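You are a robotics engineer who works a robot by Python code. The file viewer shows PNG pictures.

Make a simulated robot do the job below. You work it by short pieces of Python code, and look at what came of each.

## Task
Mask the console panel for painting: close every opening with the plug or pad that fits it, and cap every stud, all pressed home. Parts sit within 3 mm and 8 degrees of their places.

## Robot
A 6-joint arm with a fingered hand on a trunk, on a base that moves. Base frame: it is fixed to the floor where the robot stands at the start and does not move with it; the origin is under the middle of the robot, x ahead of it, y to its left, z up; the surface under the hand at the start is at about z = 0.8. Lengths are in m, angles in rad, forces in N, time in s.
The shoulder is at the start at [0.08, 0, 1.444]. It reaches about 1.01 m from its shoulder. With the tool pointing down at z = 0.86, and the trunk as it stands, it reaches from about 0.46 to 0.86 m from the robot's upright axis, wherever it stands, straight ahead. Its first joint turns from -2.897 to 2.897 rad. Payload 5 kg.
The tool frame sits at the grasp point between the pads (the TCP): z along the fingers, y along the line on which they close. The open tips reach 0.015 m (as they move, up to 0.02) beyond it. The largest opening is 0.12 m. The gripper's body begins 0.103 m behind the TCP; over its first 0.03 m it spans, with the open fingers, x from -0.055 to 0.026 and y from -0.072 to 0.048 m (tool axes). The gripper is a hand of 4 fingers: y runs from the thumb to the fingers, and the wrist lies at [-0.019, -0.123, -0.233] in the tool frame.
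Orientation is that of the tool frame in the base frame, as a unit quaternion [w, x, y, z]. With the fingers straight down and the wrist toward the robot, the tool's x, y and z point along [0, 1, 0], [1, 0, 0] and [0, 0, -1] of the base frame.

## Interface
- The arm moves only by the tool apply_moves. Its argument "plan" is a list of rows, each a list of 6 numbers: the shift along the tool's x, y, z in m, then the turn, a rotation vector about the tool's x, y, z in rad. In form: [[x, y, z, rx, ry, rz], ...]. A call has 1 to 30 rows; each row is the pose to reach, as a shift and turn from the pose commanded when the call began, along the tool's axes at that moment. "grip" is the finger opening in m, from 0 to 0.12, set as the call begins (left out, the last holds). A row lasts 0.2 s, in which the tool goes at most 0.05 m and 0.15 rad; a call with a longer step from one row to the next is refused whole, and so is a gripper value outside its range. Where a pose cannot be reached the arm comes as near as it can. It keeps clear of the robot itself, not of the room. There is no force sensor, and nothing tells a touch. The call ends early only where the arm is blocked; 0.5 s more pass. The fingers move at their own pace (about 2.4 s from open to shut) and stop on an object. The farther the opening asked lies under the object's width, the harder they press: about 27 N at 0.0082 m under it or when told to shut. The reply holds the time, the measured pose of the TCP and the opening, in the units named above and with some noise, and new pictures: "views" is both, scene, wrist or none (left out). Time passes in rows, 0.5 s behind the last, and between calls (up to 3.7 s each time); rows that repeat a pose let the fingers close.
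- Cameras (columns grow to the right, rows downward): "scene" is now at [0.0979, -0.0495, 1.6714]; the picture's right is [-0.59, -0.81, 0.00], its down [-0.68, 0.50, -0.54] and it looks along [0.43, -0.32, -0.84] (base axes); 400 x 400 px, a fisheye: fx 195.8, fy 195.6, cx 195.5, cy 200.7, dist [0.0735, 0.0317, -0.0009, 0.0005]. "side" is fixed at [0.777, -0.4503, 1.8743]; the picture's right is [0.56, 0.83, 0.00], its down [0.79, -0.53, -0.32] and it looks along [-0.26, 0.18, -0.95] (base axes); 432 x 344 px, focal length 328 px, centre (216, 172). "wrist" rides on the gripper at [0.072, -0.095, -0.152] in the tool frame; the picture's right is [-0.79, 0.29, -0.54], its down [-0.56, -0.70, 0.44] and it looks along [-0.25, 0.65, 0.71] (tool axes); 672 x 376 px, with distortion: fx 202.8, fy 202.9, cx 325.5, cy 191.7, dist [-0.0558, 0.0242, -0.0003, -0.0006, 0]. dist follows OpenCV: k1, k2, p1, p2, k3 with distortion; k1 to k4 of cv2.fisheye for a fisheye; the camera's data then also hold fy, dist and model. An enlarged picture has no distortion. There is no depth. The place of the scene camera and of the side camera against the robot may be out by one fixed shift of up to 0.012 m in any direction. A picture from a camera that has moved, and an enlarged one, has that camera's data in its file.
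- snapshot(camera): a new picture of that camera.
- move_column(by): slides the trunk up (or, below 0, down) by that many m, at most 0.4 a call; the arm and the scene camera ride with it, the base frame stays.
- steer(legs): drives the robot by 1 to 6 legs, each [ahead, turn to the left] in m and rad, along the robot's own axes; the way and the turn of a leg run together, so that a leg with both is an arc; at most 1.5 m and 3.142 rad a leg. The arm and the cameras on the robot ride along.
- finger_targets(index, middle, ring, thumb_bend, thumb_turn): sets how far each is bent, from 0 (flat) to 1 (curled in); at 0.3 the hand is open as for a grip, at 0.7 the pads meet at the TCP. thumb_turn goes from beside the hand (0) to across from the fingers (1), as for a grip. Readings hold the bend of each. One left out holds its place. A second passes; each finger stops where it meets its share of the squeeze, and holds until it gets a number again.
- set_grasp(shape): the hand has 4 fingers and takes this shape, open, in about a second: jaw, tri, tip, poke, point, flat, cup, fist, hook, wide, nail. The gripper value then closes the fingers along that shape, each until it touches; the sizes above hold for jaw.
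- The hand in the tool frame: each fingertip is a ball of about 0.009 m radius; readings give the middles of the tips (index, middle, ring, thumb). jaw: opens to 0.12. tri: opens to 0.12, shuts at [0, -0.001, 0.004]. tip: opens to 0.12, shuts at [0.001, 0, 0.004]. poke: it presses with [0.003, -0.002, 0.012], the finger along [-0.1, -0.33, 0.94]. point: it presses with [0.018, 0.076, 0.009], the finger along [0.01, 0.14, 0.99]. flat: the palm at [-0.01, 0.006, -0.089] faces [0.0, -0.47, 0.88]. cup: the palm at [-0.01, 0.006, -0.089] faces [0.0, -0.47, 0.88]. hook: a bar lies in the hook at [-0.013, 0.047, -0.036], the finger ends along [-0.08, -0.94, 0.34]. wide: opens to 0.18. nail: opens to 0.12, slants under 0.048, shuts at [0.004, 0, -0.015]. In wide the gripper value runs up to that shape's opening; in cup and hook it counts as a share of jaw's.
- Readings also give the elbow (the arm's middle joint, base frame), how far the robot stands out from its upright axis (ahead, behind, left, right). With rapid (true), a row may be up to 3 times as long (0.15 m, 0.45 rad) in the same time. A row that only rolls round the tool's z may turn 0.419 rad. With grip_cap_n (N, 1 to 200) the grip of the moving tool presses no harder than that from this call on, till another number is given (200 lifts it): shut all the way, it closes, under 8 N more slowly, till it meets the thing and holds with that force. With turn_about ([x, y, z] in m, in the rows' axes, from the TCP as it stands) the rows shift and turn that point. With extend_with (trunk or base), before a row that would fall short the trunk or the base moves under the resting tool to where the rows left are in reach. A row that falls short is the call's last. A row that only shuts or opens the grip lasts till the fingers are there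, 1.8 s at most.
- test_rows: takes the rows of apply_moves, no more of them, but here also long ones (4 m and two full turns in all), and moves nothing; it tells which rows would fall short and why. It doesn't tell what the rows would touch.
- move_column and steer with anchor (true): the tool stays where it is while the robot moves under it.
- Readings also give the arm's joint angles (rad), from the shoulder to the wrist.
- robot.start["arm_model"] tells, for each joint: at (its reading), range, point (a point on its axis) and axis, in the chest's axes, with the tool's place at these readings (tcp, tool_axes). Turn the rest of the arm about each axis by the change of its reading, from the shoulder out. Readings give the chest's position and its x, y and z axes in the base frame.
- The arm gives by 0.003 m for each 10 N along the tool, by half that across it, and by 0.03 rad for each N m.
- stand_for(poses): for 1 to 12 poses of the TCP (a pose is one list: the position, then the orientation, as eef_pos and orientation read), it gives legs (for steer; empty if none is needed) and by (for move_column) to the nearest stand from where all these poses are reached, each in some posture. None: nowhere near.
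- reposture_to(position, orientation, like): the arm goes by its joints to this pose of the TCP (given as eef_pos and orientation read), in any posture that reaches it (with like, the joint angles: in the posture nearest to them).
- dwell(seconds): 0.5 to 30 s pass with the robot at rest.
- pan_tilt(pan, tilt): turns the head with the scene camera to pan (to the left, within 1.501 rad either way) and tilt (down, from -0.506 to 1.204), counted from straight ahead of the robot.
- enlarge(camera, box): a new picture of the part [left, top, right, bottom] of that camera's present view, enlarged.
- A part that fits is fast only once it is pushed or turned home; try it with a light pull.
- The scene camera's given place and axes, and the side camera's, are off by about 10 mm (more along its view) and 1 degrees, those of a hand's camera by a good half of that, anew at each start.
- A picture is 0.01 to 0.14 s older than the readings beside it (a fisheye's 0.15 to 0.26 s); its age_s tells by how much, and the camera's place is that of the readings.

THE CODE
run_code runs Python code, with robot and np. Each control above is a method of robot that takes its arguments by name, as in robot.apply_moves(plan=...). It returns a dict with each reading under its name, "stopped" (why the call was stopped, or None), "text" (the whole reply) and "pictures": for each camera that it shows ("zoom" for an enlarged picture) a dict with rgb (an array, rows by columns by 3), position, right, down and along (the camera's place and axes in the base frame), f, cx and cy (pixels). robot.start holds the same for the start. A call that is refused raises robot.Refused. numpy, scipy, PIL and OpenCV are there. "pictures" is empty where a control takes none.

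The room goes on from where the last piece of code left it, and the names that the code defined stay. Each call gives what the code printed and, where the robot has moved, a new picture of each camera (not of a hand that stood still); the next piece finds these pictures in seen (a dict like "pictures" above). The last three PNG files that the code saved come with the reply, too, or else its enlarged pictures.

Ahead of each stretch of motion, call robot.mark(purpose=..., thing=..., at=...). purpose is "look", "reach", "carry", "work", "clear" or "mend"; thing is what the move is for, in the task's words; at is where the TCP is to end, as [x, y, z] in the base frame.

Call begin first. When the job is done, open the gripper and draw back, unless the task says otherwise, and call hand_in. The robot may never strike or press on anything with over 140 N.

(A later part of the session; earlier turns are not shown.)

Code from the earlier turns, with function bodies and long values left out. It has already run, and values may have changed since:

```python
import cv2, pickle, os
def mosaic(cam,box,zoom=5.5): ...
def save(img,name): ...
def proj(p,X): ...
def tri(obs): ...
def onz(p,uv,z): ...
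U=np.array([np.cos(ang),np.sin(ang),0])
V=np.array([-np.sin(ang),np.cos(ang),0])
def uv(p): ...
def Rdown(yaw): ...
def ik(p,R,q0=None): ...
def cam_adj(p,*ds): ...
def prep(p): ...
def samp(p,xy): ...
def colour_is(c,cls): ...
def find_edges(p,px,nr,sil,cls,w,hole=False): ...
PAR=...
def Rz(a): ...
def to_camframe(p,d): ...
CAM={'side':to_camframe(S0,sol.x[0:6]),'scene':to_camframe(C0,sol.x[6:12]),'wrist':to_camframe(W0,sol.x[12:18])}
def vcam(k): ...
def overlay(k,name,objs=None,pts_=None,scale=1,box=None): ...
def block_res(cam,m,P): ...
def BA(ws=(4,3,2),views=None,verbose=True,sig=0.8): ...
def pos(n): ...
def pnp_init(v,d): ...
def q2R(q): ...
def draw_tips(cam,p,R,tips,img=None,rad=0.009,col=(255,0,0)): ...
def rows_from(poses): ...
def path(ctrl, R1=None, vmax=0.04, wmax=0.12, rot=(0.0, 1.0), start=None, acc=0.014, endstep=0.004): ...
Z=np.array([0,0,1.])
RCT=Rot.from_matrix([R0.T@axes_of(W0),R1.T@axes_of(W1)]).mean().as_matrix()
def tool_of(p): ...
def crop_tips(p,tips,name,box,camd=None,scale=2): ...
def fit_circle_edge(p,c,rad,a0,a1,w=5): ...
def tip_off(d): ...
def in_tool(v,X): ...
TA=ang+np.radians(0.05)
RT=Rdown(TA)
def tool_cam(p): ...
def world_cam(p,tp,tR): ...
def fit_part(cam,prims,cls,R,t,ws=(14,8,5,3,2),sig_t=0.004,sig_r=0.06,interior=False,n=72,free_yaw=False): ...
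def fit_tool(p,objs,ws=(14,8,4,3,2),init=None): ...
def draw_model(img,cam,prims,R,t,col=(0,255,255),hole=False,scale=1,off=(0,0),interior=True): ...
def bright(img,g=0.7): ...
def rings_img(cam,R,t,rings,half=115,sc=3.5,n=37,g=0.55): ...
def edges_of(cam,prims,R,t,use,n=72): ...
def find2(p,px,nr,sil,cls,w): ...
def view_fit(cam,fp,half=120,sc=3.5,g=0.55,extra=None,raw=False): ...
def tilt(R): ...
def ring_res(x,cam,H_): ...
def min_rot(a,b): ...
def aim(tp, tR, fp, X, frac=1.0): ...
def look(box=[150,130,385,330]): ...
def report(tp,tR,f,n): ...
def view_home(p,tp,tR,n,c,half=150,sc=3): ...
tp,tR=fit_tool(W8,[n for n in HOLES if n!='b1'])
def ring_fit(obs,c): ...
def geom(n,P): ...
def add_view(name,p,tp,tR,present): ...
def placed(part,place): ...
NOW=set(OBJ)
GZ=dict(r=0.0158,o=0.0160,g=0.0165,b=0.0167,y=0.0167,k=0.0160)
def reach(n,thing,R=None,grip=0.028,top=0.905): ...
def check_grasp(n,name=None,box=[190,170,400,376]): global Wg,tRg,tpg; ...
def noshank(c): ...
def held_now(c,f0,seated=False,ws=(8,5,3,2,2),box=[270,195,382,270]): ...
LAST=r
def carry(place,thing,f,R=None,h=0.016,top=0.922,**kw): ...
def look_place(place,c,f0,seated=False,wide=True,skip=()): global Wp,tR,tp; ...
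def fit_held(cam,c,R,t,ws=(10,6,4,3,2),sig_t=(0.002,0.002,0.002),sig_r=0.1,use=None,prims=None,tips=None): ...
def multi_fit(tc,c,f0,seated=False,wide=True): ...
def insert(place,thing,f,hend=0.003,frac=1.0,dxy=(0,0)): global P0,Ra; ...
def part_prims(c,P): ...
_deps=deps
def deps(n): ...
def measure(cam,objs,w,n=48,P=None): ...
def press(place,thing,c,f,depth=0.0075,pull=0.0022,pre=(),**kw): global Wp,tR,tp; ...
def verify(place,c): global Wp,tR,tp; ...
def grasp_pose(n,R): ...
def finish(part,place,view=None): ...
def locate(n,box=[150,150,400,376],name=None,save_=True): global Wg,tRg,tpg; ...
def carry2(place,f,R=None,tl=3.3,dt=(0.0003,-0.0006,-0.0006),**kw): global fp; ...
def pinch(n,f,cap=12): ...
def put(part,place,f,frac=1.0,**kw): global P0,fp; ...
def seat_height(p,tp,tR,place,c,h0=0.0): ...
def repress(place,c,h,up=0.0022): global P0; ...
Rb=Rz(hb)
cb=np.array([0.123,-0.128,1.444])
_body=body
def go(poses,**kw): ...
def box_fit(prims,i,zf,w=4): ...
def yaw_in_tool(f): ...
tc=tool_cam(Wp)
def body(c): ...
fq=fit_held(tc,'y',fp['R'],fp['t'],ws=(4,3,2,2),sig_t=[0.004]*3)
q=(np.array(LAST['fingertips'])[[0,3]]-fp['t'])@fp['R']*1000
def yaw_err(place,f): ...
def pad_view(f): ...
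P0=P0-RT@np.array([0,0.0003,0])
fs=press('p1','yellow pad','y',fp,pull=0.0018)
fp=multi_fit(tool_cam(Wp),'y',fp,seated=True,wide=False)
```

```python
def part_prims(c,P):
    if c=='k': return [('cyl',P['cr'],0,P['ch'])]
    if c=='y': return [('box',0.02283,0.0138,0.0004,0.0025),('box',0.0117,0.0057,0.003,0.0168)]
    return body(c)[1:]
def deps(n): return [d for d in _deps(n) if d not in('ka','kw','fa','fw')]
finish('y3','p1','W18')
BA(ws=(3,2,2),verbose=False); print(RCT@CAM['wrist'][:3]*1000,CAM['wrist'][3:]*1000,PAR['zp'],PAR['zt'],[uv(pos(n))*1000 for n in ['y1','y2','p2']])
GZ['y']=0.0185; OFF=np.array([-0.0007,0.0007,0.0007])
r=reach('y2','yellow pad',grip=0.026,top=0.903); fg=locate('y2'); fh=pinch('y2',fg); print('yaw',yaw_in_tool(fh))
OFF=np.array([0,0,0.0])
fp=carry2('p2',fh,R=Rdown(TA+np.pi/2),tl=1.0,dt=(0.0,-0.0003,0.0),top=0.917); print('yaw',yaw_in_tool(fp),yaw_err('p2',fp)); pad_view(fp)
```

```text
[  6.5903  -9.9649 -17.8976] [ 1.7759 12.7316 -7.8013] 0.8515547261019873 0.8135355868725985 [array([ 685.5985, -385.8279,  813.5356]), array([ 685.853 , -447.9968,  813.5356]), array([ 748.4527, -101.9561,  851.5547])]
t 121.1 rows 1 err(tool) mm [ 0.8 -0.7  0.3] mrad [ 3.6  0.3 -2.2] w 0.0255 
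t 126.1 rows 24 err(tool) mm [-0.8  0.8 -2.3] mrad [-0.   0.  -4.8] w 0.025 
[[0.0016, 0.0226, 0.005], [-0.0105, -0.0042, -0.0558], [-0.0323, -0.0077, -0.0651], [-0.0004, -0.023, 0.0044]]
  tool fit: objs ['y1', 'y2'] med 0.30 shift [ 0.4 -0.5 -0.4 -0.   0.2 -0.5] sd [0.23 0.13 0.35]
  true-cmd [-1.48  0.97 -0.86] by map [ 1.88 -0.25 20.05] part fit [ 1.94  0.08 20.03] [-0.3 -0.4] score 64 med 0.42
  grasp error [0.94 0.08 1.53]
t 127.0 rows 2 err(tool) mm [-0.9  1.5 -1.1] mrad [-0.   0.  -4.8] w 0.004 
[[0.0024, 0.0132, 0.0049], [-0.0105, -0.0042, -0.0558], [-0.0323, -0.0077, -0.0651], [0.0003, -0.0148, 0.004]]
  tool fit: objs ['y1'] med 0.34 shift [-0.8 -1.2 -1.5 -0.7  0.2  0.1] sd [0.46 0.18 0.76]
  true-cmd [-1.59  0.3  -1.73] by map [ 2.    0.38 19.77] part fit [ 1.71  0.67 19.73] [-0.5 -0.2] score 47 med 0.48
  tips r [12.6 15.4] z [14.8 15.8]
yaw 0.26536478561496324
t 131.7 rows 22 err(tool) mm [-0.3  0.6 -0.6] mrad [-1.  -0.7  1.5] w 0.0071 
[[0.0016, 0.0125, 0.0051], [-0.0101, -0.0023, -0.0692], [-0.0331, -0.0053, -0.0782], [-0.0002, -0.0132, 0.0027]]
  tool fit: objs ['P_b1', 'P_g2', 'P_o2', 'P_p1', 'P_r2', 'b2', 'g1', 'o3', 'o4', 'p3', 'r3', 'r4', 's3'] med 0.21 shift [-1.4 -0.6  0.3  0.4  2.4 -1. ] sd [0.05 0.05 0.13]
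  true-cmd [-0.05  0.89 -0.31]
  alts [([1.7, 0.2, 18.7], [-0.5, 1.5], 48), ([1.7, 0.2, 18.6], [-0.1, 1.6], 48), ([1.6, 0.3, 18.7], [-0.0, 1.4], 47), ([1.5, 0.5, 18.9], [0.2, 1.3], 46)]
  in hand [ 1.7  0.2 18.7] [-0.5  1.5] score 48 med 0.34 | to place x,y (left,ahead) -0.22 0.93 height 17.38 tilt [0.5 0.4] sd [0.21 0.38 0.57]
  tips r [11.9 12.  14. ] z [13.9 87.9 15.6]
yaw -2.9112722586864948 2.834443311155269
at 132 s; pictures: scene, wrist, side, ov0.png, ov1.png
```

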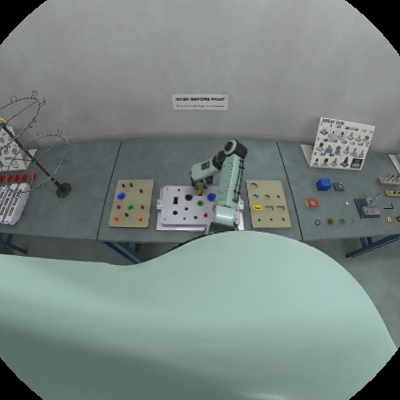

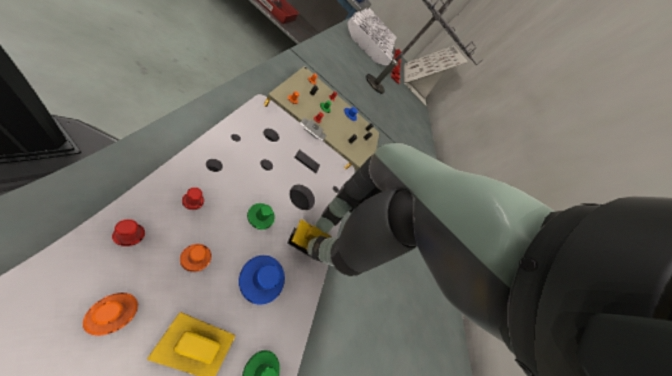

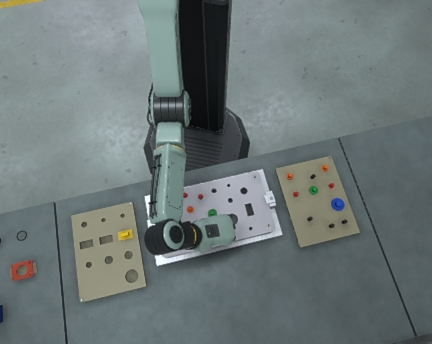

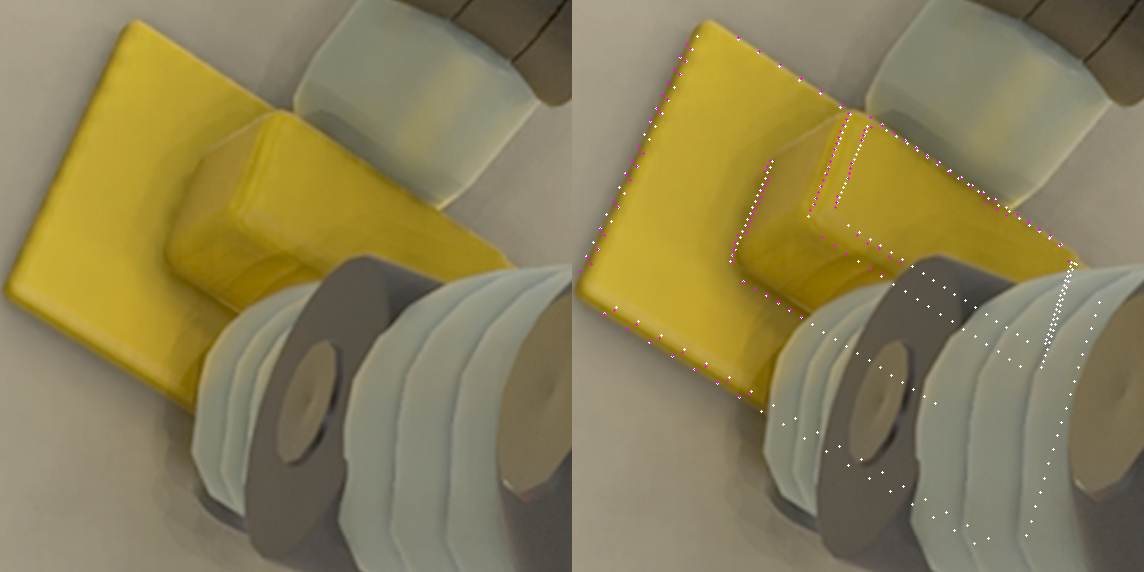

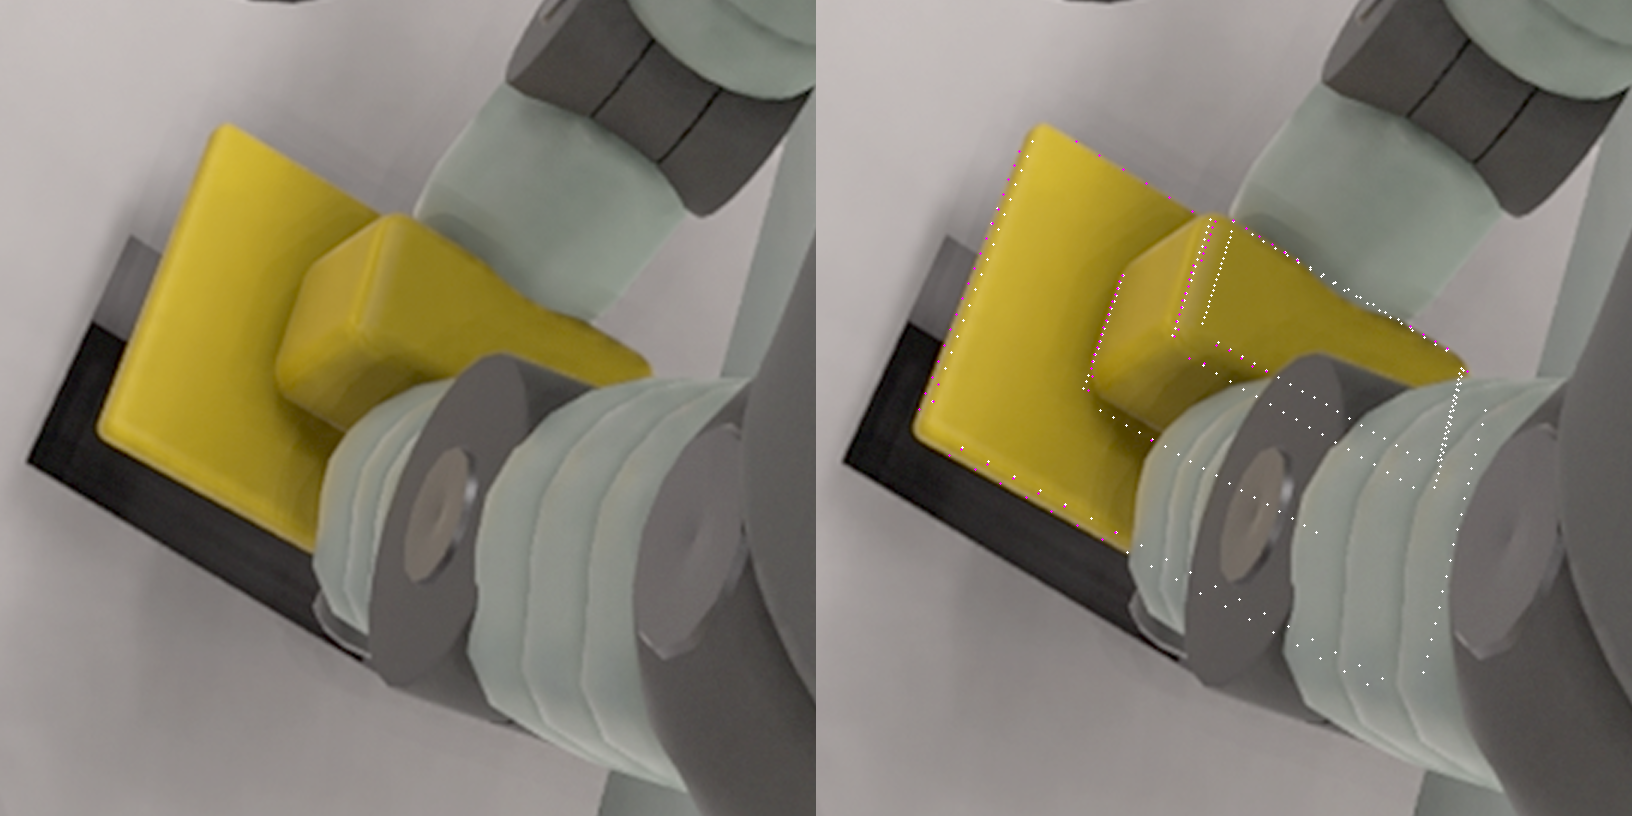

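```python
def put_pad(place,f):
    global fp,P0
    insert(place,'yellow pad',f,hend=0.0025); fp=look_place(place,'y',f,seated=True,wide=False); ye=yaw_err(place,fp); print('  yaw err',ye)
    d=RT.T@(tp+tR@fp['t']-pos(place))
    if -d[2]>0.0045 or np.hypot(d[0],d[1])>0.0012 or abs(ye)>1.5: print('NOT ENTERED?'); pad_view(fp); return None
    P0=P0-0.4*RT@np.array([d[0],d[1],0])
    fs=press(place,'yellow pad','y',fp,pull=0.0015); fp=multi_fit(tool_cam(Wp),'y',fp,seated=True,wide=False); print('  yaw err',yaw_err(place,fp)); pad_view(fp); return fs
fs=put_pad('p2',fp)
```

```text
yaw fix 2.84
t 133.0 rows 5 err(tool) mm [-0.3 -0.6  0.2] mrad [ 2.   5.2 -3.2] w 0.0071 
[[0.0016, 0.0125, 0.0051], [-0.0101, -0.0023, -0.0692], [-0.0331, -0.0053, -0.0782], [-0.0002, -0.0132, 0.0027]]
  tool fit: objs ['P_b1', 'P_g2', 'P_o2', 'P_r2', 'b2', 'g1', 'o3', 'o4', 'p3', 'r3', 'r4', 's3'] med 0.20 shift [-0.9 -1.  -0.3  1.5  0.9 -2.1] sd [0.04 0.05 0.12]
  true-cmd [-0.18  1.05 -0.74]
  in hand [ 1.8  0.2 18.4] [-1.3  2. ] score 45 med 0.50 | to place x,y (left,ahead) -0.27 -0.06 height 3.14 tilt [0.6 1.1] sd [0.22 0.39 0.59]
  tips r [11.9 11.4 14. ] z [13.8 87.8 15.3]
  yaw err 0.29211172335698166
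t 134.4 rows 6 err(tool) mm [-1.7  0.3  0.9] mrad [ 1.6  3.3 -5.2] w 0.0071 
[[0.0016, 0.0125, 0.0051], [-0.0109, -0.0014, -0.0704], [-0.0331, -0.0053, -0.0782], [-0.0002, -0.0132, 0.0027]]
  tool fit: objs ['P_b1', 'P_g2', 'P_o2', 'P_r2', 'b2', 'g1', 'o3', 'o4', 'p3', 'r3', 'r4', 's3'] med 0.21 shift [-0.4 -0.6 -0.4  0.7  0.1  0.1] sd [0.04 0.05 0.12]
  true-cmd [0.16 1.24 1.45]
  SEAT p2 height -0.06 mm tilt [-0.3  1.1] score 43 med 0.50
  seated in tool [ 2.05 -0.07 18.45]
  yaw err 0.15219772236966378
at 134 s; pictures: scene, wrist, side, ov1.png
```

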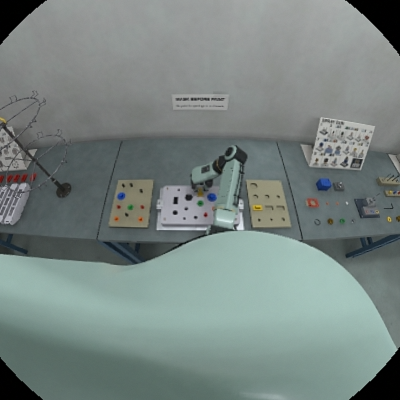

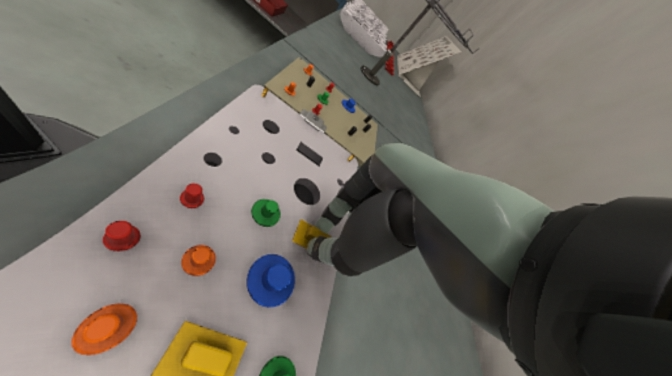

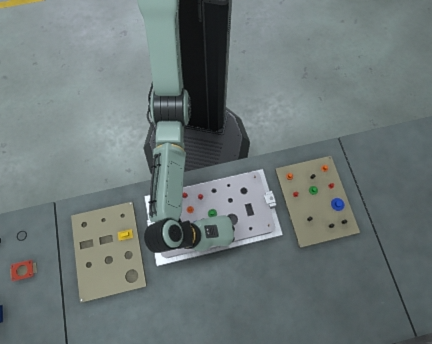

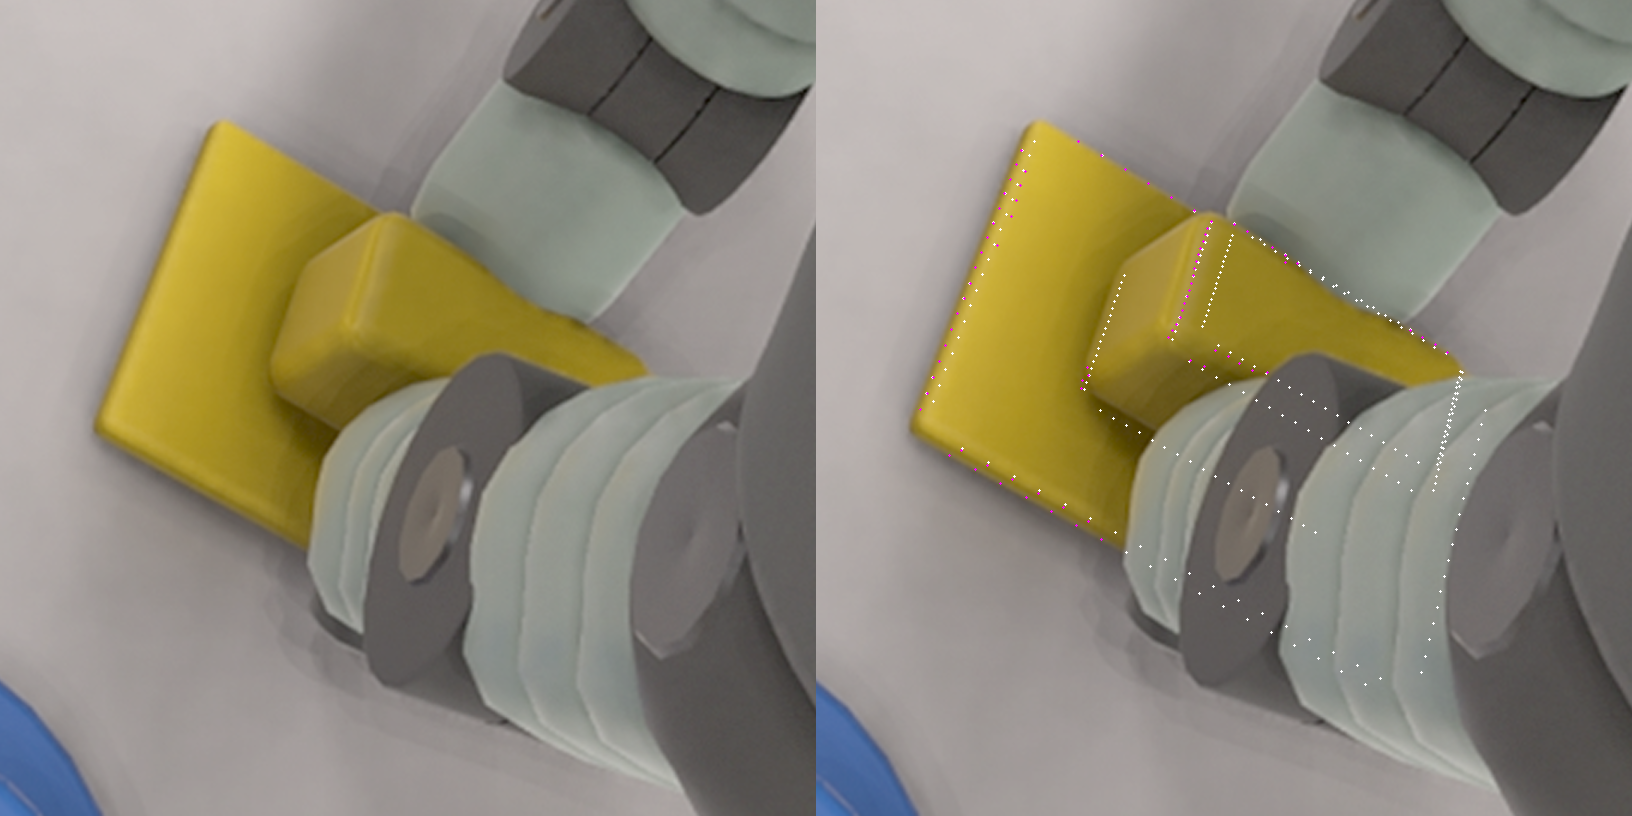

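```python
finish('y2','p2','W19')
OFF=np.array([-0.001,0.0005,0.0])
r=reach('y1','yellow pad',grip=0.026,top=0.903); fg=locate('y1'); fh=pinch('y1',fg); print('yaw',yaw_in_tool(fh))
OFF=np.array([-0.0008,0,0.0])
fp=carry2('p3',fh,R=Rdown(TA+np.pi/2-0.05),tl=1.0,dt=(0.0,-0.0004,-0.0005),top=0.917); print('yaw',yaw_in_tool(fp),yaw_err('p3',fp)); pad_view(fp)
```

```text
t 136.1 rows 1 err(tool) mm [-0.9  0.8 -1. ] mrad [ 1.6  3.3 -5.2] w 0.028 
t 140.8 rows 22 err(tool) mm [-0.   1.6 -0.9] mrad [-1.1  1.6 -2. ] w 0.028 
[[0.0014, 0.0228, 0.0051], [-0.0111, -0.0036, -0.0562], [-0.0328, -0.0093, -0.0662], [0.0003, -0.0237, 0.0033]]
  tool fit: objs ['y1'] med 0.38 shift [-0.3 -0.1 -0.4  0.1  0.1  0.1] sd [0.41 0.52 0.81]
  true-cmd [-0.36  1.34 -0.57] by map [ 0.41 -0.9  19.07] part fit [ 0.47 -0.64 19.  ] [-0.1 -0.2] score 61 med 0.49
  grasp error [-0.53 -0.64  0.5 ]
t 142.5 rows 1 err(tool) mm [-0.2  1.7 -1.2] mrad [-1.6 -1.1 -2. ] w 0.0058 
[[0.0028, 0.011, 0.0054], [-0.0111, -0.0043, -0.064], [-0.0328, -0.0074, -0.0731], [0.0001, -0.0137, 0.0034]]
  true-cmd [-0.99  1.24 -1.15] by map [ 1.05 -0.82 19.65] part fit [ 0.93 -0.3  19.5 ] [-0.1  0.2] score 38 med 0.51
  tips r [11.4 13.5] z [14.1 16.1]
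yaw -3.8931235837578413
t 147.1 rows 21 err(tool) mm [0.3 0.2 0.6] mrad [-1.4 -2.1 -1.8] w 0.0063 
[[0.0028, 0.011, 0.0054], [-0.0113, -0.002, -0.0697], [-0.0331, -0.0054, -0.0777], [0.0001, -0.0137, 0.0034]]
  tool fit: objs ['b2', 'g1', 'o3', 'o4', 'r3', 'r4', 's2'] med 0.19 shift [-0.2 -0.8  0.5 -1.7 -0.9 -2.7] sd [0.06 0.07 0.11]
  true-cmd [ 0.4   0.76 -0.47]
  alts [([0.6, -0.7, 19.5], [-0.7, 0.5], 46), ([0.3, -0.4, 19.9], [1.0, 0.2], 45), ([0.5, -0.6, 19.6], [0.1, 0.4], 44), ([0.5, -0.7, 19.5], [0.2, 0.7], 44)]
  in hand [ 0.6 -0.7 19.5] [-0.7  0.5] score 46 med 0.22 | to place x,y (left,ahead) 0.46 0.35 height 16.00 tilt [-0.6  0.4] sd [0.22 0.4  0.61]
  tips r [11.8 11.  13.2] z [14.1 89.3 16. ]
yaw -3.9389434109569095 1.0116935345429
at 147 s; pictures: scene, wrist, side, ov0.png, ov1.png
```

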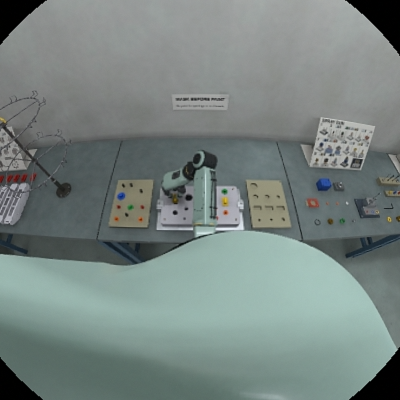

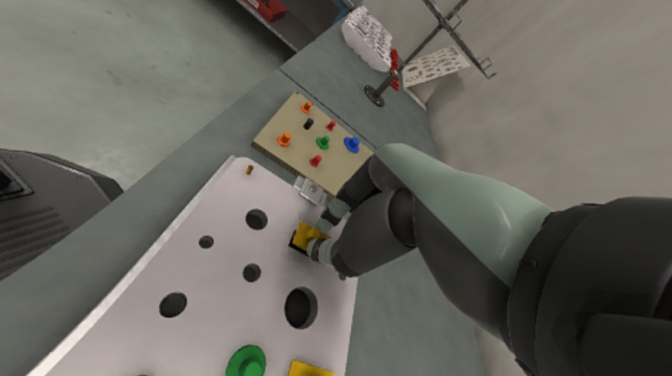

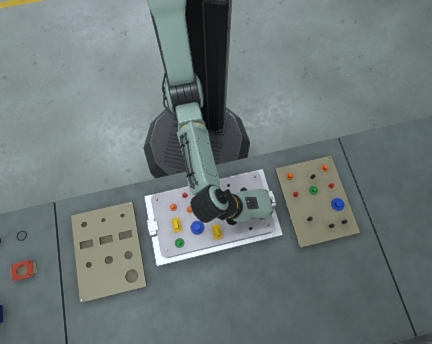

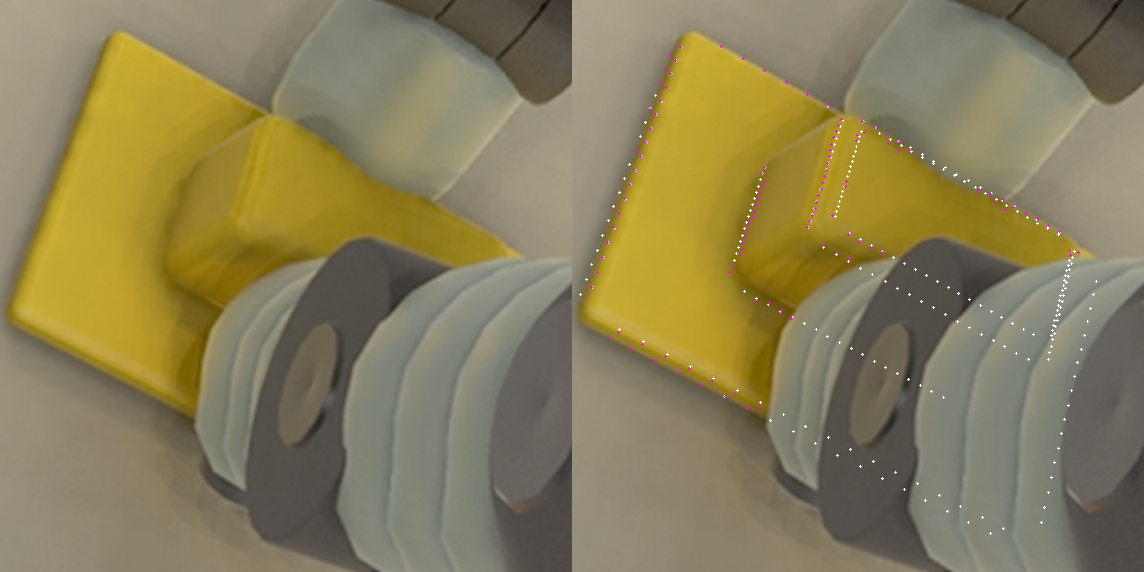

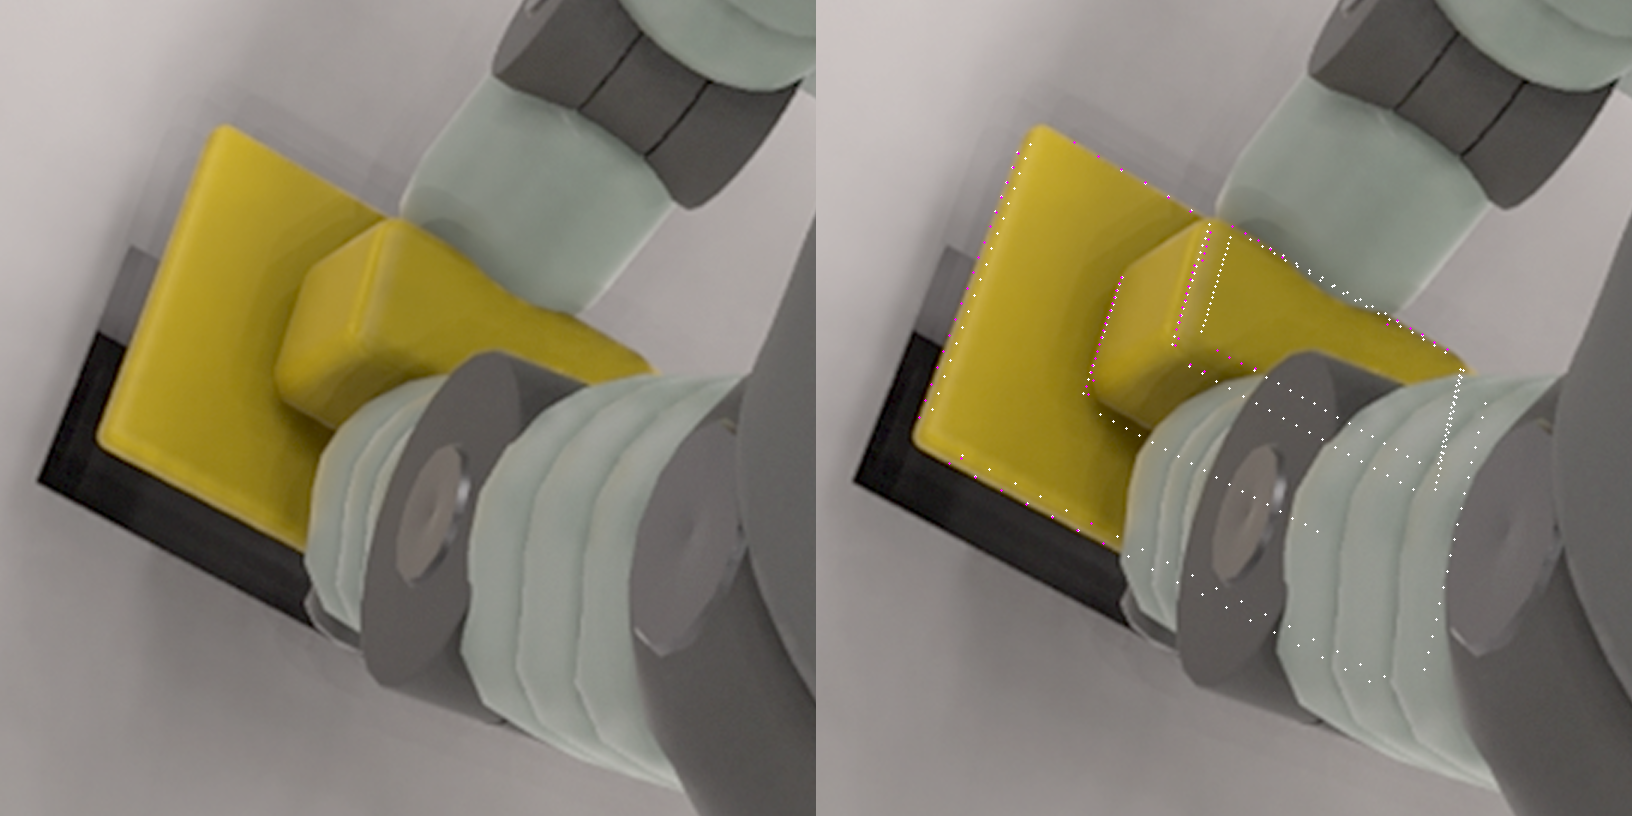

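```python
fs=put_pad('p3',fp)
if fs is not None:
    W20=mosaic('wrist',[200,85,385,330],zoom=6); t_,R_=fit_tool(W20,[n for n in NOW if n not in('p3','y1')]); add_view('W20',W20,t_,R_,[n for n in NOW if n not in('p3','y1')])
    BA(ws=(3,2,2),verbose=False); print(RCT@CAM['wrist'][:3]*1000,CAM['wrist'][3:]*1000,PAR['zp'],PAR['zt'])
    for n in ['oA1','oA2','rA1','rA2','gA','bA','k1','k2','k3','k4']: print(n,uv(pos(n))*1000)
    Rr=Rdown(TA+0.35)
    for n in ['oA2','bA','k3','k4']:
        for a in (0,0.35): print(n,a,robot.test_rows(plan=rows_from([(grasp_pose(n,Rdown(TA+a)),Rdown(TA+a))]))['text'].split('\n')[0], ik(Rb.T@(pos(n)+Z*0.019-cb),Rb.T@Rdown(TA+a)))
```

```text
yaw fix 1.01
t 148.1 rows 4 err(tool) mm [-1.   0.  -0.5] mrad [-2.8 -3.7 -0.9] w 0.0066 
[[0.0028, 0.011, 0.0054], [-0.0113, -0.002, -0.0697], [-0.0331, -0.0054, -0.0777], [0.001, -0.0135, 0.0031]]
  tool fit: objs ['b2', 'g1', 'o3', 'o4', 'r3', 's2'] med 0.19 shift [-0.8 -0.1  0.4 -1.2 -0.3 -1.3] sd [0.05 0.06 0.14]
  true-cmd [ 0.57  0.45 -0.76]
  in hand [ 0.6 -0.6 19.6] [-0.9  0.7] score 44 med 0.35 | to place x,y (left,ahead) 0.31 -0.24 height 2.67 tilt [0.1 0.1] sd [0.23 0.4  0.61]
  tips r [11.7 10.8 13.1] z [14.3 89.5 16.3]
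  yaw err -0.24793391124137543
t 149.5 rows 6 err(tool) mm [ 0.4 -0.   1.2] mrad [-2.4 -1.8 -0.9] w 0.0068 
[[0.0028, 0.011, 0.0054], [-0.0113, -0.002, -0.0697], [-0.0331, -0.0054, -0.0777], [0.001, -0.0135, 0.0031]]
  tool fit: objs ['b2', 'g1', 'o3', 'o4', 'r3', 's2'] med 0.21 shift [-0.5 -1.   0.  -2.5 -0.9 -1.7] sd [0.05 0.05 0.14]
  true-cmd [0.92 1.   1.83]
  SEAT p3 height 0.14 mm tilt [-0.4  1.8] score 38 med 0.98
  seated in tool [ 0.73 -1.23 18.53]
  yaw err -0.11678263767305452
  tool fit: objs ['b2', 'bA', 'g1', 'gA', 'k1', 'o4', 'oA1', 'oA2', 'r3', 'rA1', 'rA2', 's2'] med 0.22 shift [-0.5 -1.  -0.  -1.5 -0.1 -1.2] sd [0.05 0.05 0.13]
[  6.8836 -10.1744 -18.2423] [ 1.586  12.7821 -7.8602] 0.8518906552022802 0.8138474369521044
oA1 [618.9425 181.3654 813.8474]
oA2 [618.4157 305.6568 813.8474]
rA1 [683.0435 181.6553 813.8474]
rA2 [682.6002 305.8694 813.8474]
gA [682.8616 243.7744 813.8474]
bA [746.7631 306.1432 813.8474]
k1 [639.1353 254.346  813.8474]
k2 [772.6596 198.9803 813.8474]
k3 [809.494  259.3685 813.8474]
k4 [806.9264 303.5326 813.8474]
oA2 0 every row is in reach (array([-1.4204,  0.2351,  0.    ,  1.4742, -0.5392, -1.3493,  1.0073]), np.float64(5.694688217115837e-12))
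oA2 0.35 every row is in reach (array([-1.3436,  0.172 ,  0.    ,  1.5596, -0.3504, -1.1851,  0.5986]), np.float64(1.872530377240667e-14))
bA 0 every row is in reach (array([-1.2273,  0.4601,  0.    ,  1.1342, -0.4866, -1.1547,  0.8902]), np.float64(2.463974107971795e-11))
bA 0.35 every row is in reach (array([-1.1551,  0.4075,  0.    ,  1.2186, -0.2558, -1.0283,  0.4337]), np.float64(2.7382847401982572e-08))
k3 0 every row is in reach (array([-1.0915,  0.5106,  0.    ,  1.0504, -0.4324, -1.0645,  0.7707]), np.float64(6.614146581370565e-14))
k3 0.35 every row is in reach (array([-1.018 ,  0.4719,  0.    ,  1.1149, -0.1691, -0.9609,  0.2839]), np.float64(1.9321555783066817e-09))
k4 0 every row is in reach (array([-1.1526,  0.6016,  0.    ,  0.8927, -0.4783, -1.0315,  0.8679]), np.float64(5.166350772079057e-10))
k4 0.35 every row is in reach (array([-1.0837,  0.548 ,  0.    ,  0.9866, -0.2228, -0.9225,  0.3761]), np.float64(7.484952697893363e-13))
at 150 s; pictures: scene, wrist, side, ov1.png
```

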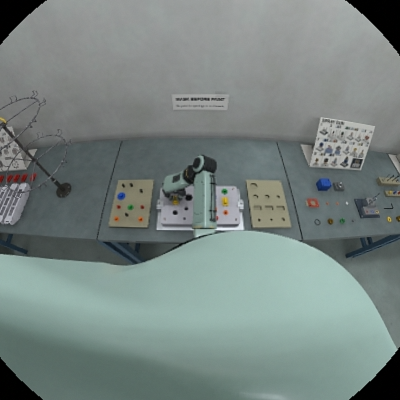

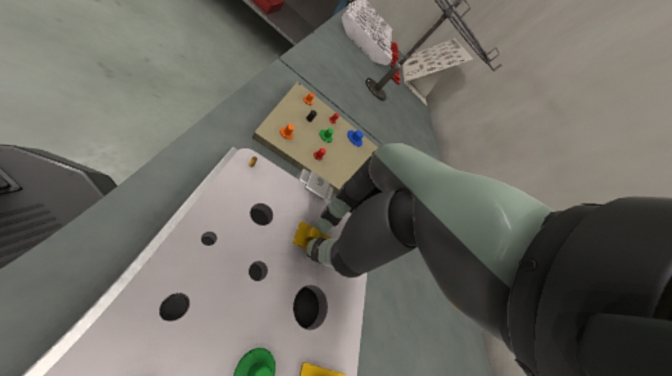

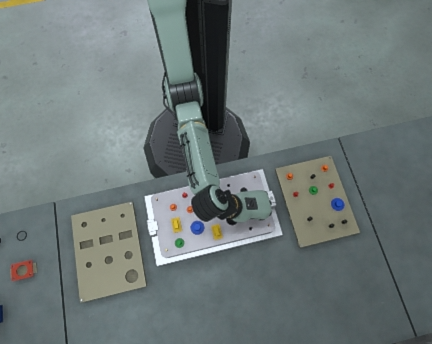

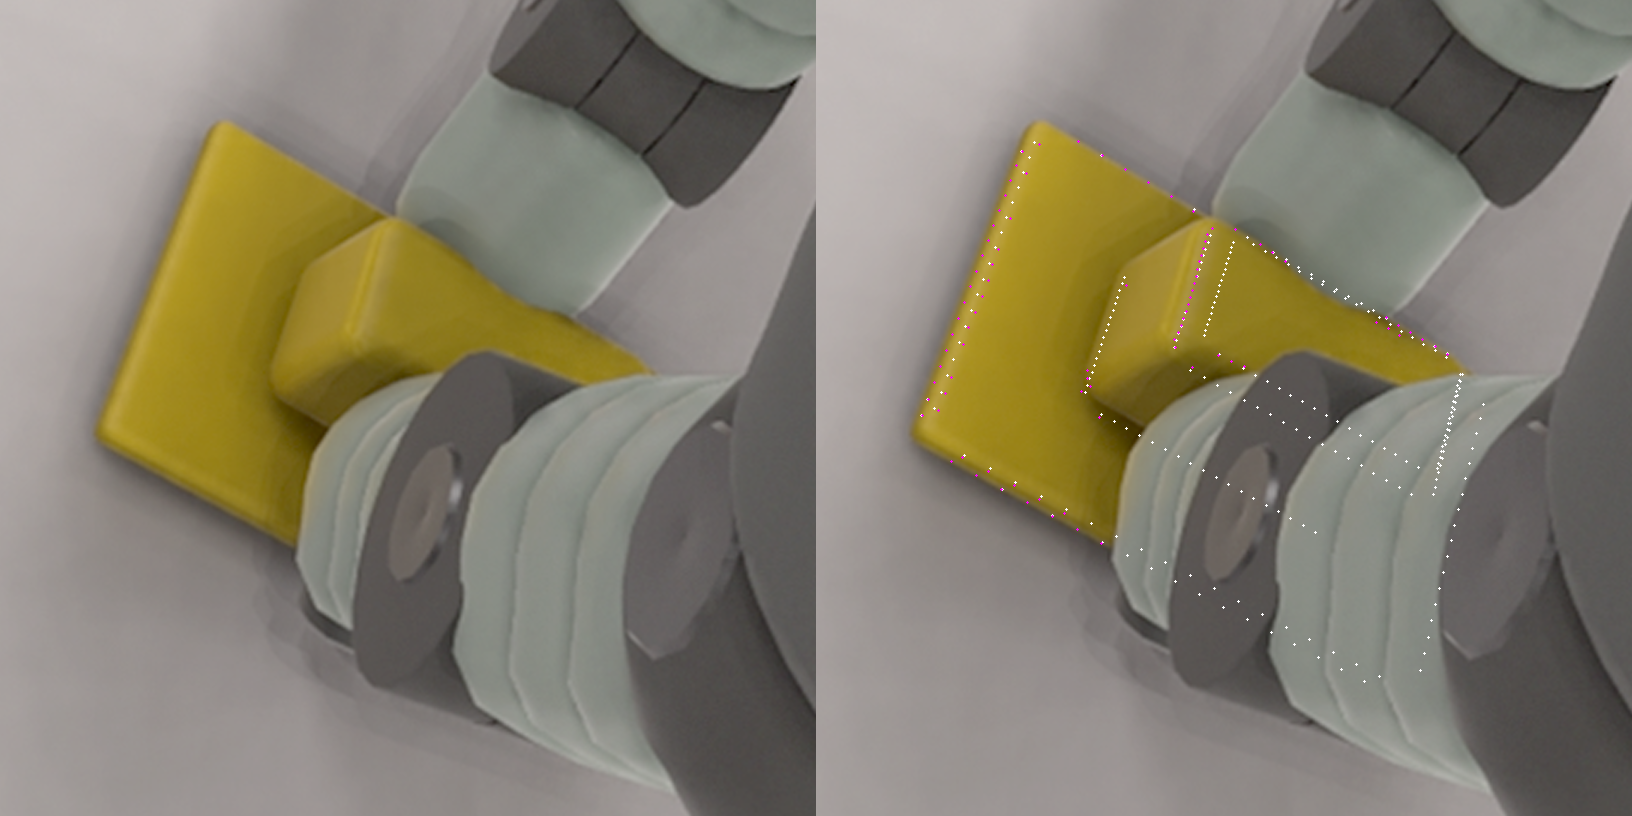

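```python
za=mosaic('scene',[0,80,130,230],zoom=4); zb=mosaic('wrist',[340,0,520,130],zoom=4); save(za,'ov1.png'); save(zb,'ov2.png')
ca=cam_adj(za,CAM['scene']); cb_=cam_adj(zb,CAM['wrist'])
for cam,nm,im in [(ca,'ov1.png',za['rgb'].copy()),(cb_,'ov2.png',zb['rgb'].copy())]:
    for z_ in (0.8,1.0,1.2):
        for u_ in np.linspace(0.5,0.95,30):
            X=U*u_+V*0.45+Z*z_
            if (X-cam['position'])@cam['along']>0.05:
                q=proj(cam,X)
                if abs(q).max()<5000: cv2.circle(im,(int(q[0]),int(q[1])),2,{0.8:(255,0,0),1.0:(0,255,0),1.2:(0,0,255)}[z_],-1)
    save(im,nm)
```

```text
at 150 s; pictures: ov1.png, ov2.png
```

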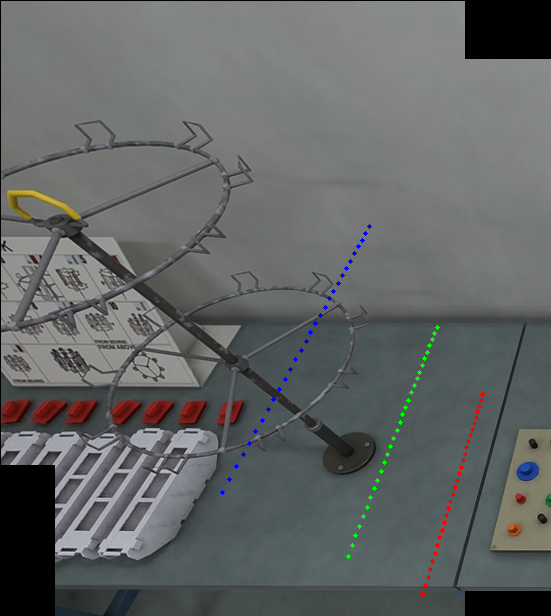

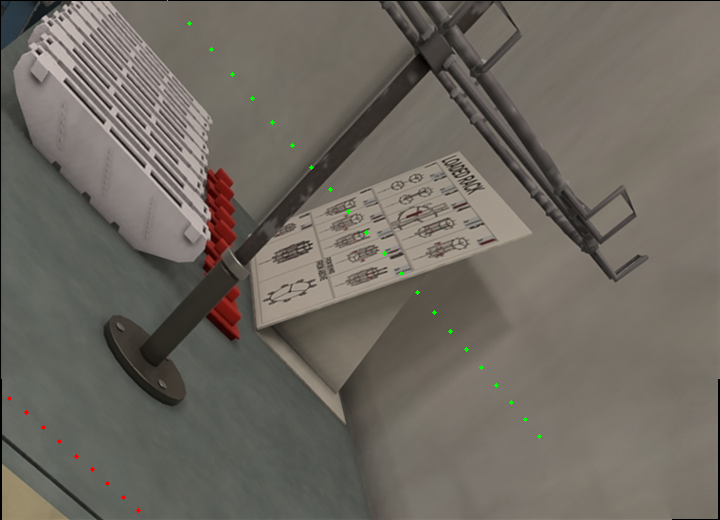

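```python
hub=tri([(ca,(240,365)),(cb_,(432,48))]); print('hub',uv(hub),'base',uv(onz(ca,(348,453),0.805)))
for q in [(367,313),(358,371),(325,415),(332,280),(283,445)]: print(uv(onz(ca,q,hub[2])))
```

```text
hub [0.7891 0.6806 1.0724] base [0.7929 0.6902 0.805 ]
[0.9074 0.5203 1.0724]
[0.7798 0.4895 1.0724]
[0.6946 0.508  1.0724]
[0.989  0.6116 1.0724]
[0.6412 0.5476 1.0724]
at 150 s; pictures: none, as the robot has not moved
```

```python
finish('y1','p3')
RL=Rdown(TA+0.3); GZ.update({c:0.0188 for c in 'rogb'}); DTH=0.003
OFF=np.array([0.0,0.0005,-0.0003])
r=reach('bA','blue plug',R=RL,grip=0.034,top=0.903); fg=locate('bA'); fh=pinch('bA',fg)
OFF=np.array([0.0003,0.0007,0.0])
fp=carry2('b2',fh,R=RL,tl=2.0,dt=(0.0004,-0.0006,-0.0007))
```

```text
t 151.2 rows 1 err(tool) mm [-0.  -0.3 -0.3] mrad [-2.8 -3.7 -0.9] w 0.0349 
t 155.4 rows 19 err(tool) mm [ 0.4 -0.4 -0.9] mrad [-0.   0.   1.8] w 0.035 
[[0.0012, 0.0262, 0.005], [-0.0107, -0.0055, -0.0565], [-0.0331, -0.0091, -0.0651], [-0.0005, -0.0266, 0.0032]]
  tool fit: objs ['bA', 'gA', 'k2', 'oA2', 'rA2'] med 0.36 shift [-0.9 -0.2 -0.   1.8  1.2  0.1] sd [0.05 0.08 0.17]
  true-cmd [ 0.81  0.86 -0.28] by map [ 0.12 -0.34 18.78] part fit [ 0.12 -0.26 18.89] [-0.   0.2] score 116 med 0.41
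  grasp error [-0.88 -0.26  0.09]
t 156.7 rows 1 err(tool) mm [ 0.8 -0.3 -1. ] mrad [-1.4  1.5 -2.4] w 0.0183 
[[0.002, 0.0151, 0.005], [-0.0108, -0.0057, -0.0577], [-0.0334, -0.0079, -0.0684], [-0.0003, -0.0203, 0.003]]
  tool fit: objs ['gA', 'k2', 'rA2'] med 0.27 shift [-1.  -0.2 -0.3  1.4  1.3  0.5] sd [0.07 0.14 0.31]
  true-cmd [ 1.16  0.75 -0.16] by map [-0.22 -0.25 18.66] part fit [-0.5  -1.15 18.88] [0.3 0.2] score 74 med 0.53
  tips r [16.4 19.2] z [14.  15.8]
t 160.4 rows 16 err(tool) mm [-0.1 -0.2 -0.2] mrad [ 2.3 -0.3 -3.8] w 0.0163 
[[0.002, 0.0151, 0.005], [-0.0109, -0.0021, -0.0692], [-0.0332, -0.006, -0.0778], [0.0013, -0.0198, 0.0027]]
  tool fit: objs ['P_b1', 'P_g2', 'P_p3', 'g1', 'o4', 'r3', 'r4', 's3'] med 0.29 shift [ 0.8  0.4 -0.2  1.2  0.3  1.5] sd [0.06 0.05 0.09]
  true-cmd [-0.01  0.53  0.01]
  alts [([-0.7, -1.5, 19.7], [0.1, 2.6], 70), ([-0.6, -1.6, 19.7], [0.1, 2.7], 70), ([-0.6, -1.6, 19.6], [0.0, 2.7], 70), ([-0.7, -1.5, 19.7], [0.1, 2.5], 70)]
  in hand [-0.7 -1.5 19.7] [0.1 2.6] score 70 med 0.31 | to place x,y (left,ahead) -0.98 0.36 height 14.41 tilt [0.3 0.8] sd [0.19 0.31 0.44]
  tips r [16.1 11.4 19.2] z [15.5 88.8 16.2]
at 160 s; pictures: scene, wrist, side, ov0.png, ov1.png
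```

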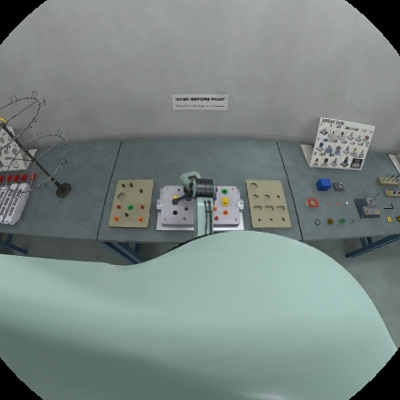

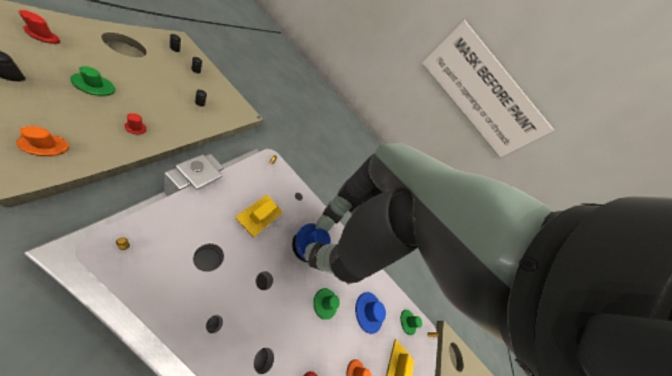

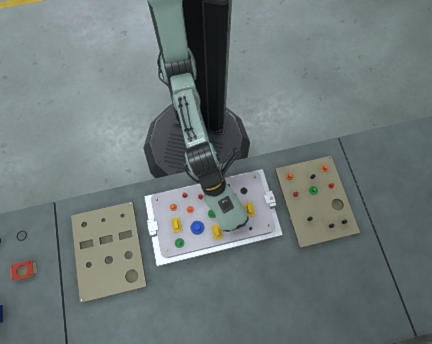

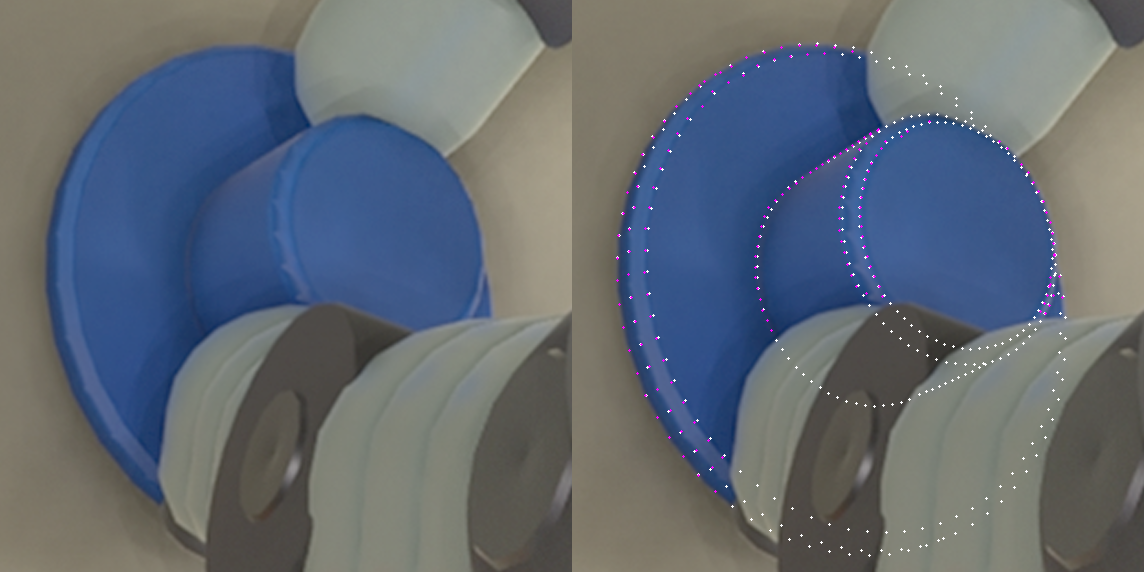

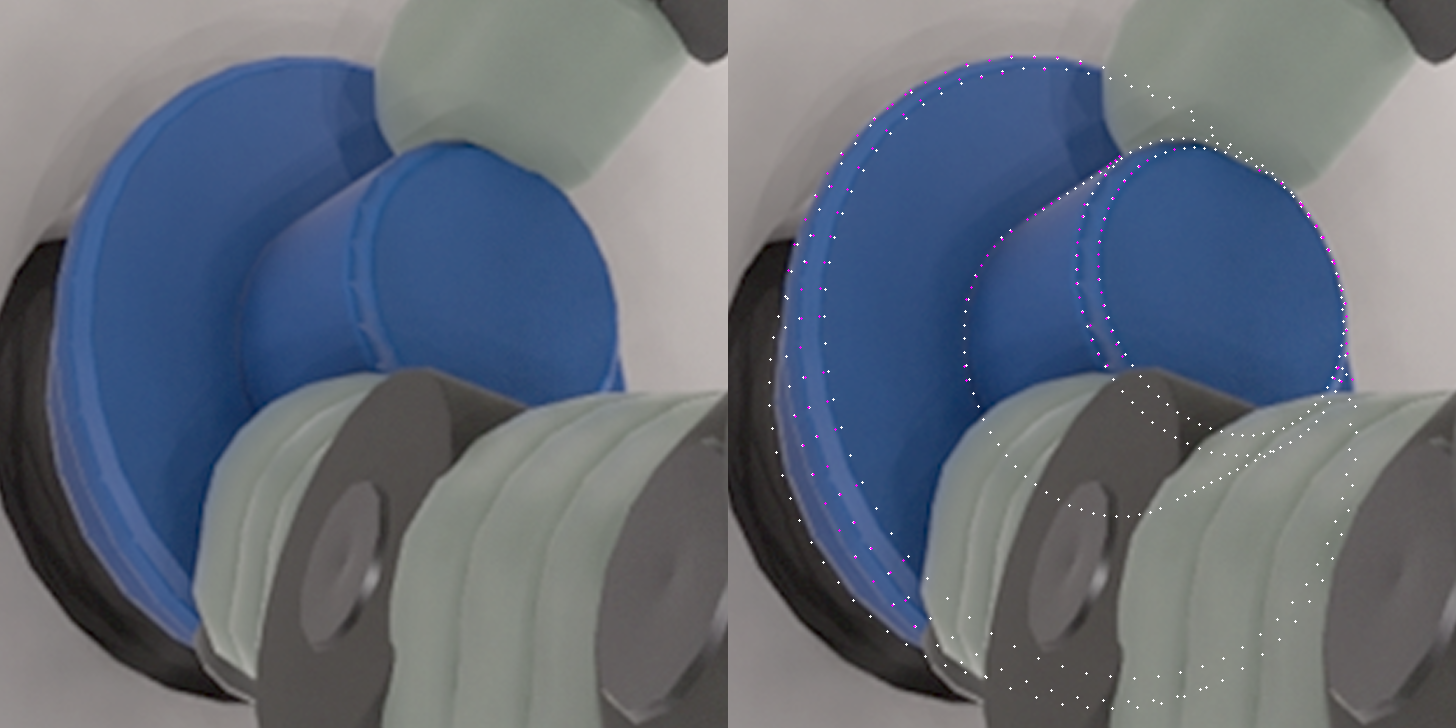

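```python
fs=put('bA','b2',fp,pull=0.002)
seat_height(Wp,tp,tR,'p3','y');
```

```text
t 161.5 rows 4 err(tool) mm [-1.3 -0.7  0.2] mrad [ 0.8 -5.1 -4. ] w 0.0147 
[[0.002, 0.0151, 0.005], [-0.0109, -0.0021, -0.0692], [-0.0332, -0.006, -0.0778], [0.0007, -0.0199, 0.0048]]
  tool fit: objs ['P_b1', 'P_g2', 'P_p3', 'g1', 'o4', 'r3', 'r4', 's3'] med 0.27 shift [-0.7  0.3 -1.1 -0.2  1.1  1. ] sd [0.05 0.04 0.09]
  true-cmd [-0.7   0.83 -0.42]
  in hand [-0.6 -1.2 20. ] [0.1 0.9] score 70 med 0.36 | to place x,y (left,ahead) -0.59 0.64 height 3.73 tilt [-0.3 -2. ] sd [0.17 0.29 0.43]
  tips r [16.3 10.7 18.9] z [15.2 89.1 14.9]
t 163.2 rows 6 err(tool) mm [ 0.2 -0.2  2. ] mrad [ 2.1 -6.5 -4. ] w 0.0131 
[[0.0017, 0.0158, 0.0058], [-0.0118, -0.0025, -0.07], [-0.0327, -0.0056, -0.0776], [0.0, -0.0177, 0.0035]]
  tool fit: objs ['P_b1', 'P_g2', 'P_p3', 'g1', 'o4', 'r3', 'r4', 's3'] med 0.29 shift [ 0.2  0.9 -1.2  1.3  0.5 -0.5] sd [0.04 0.04 0.09]
  true-cmd [-0.15  0.44  2.14]
  SEAT b2 height 0.10 mm tilt [-0.   0.3] score 77 med 0.26
  seated in tool [-0.72 -1.18 19.54]
  SEAT p3 height 0.48 mm tilt [-0.1  0.1] score 95 med 0.47
at 163 s; pictures: scene, wrist, side, ov2.png, ov1.png
```

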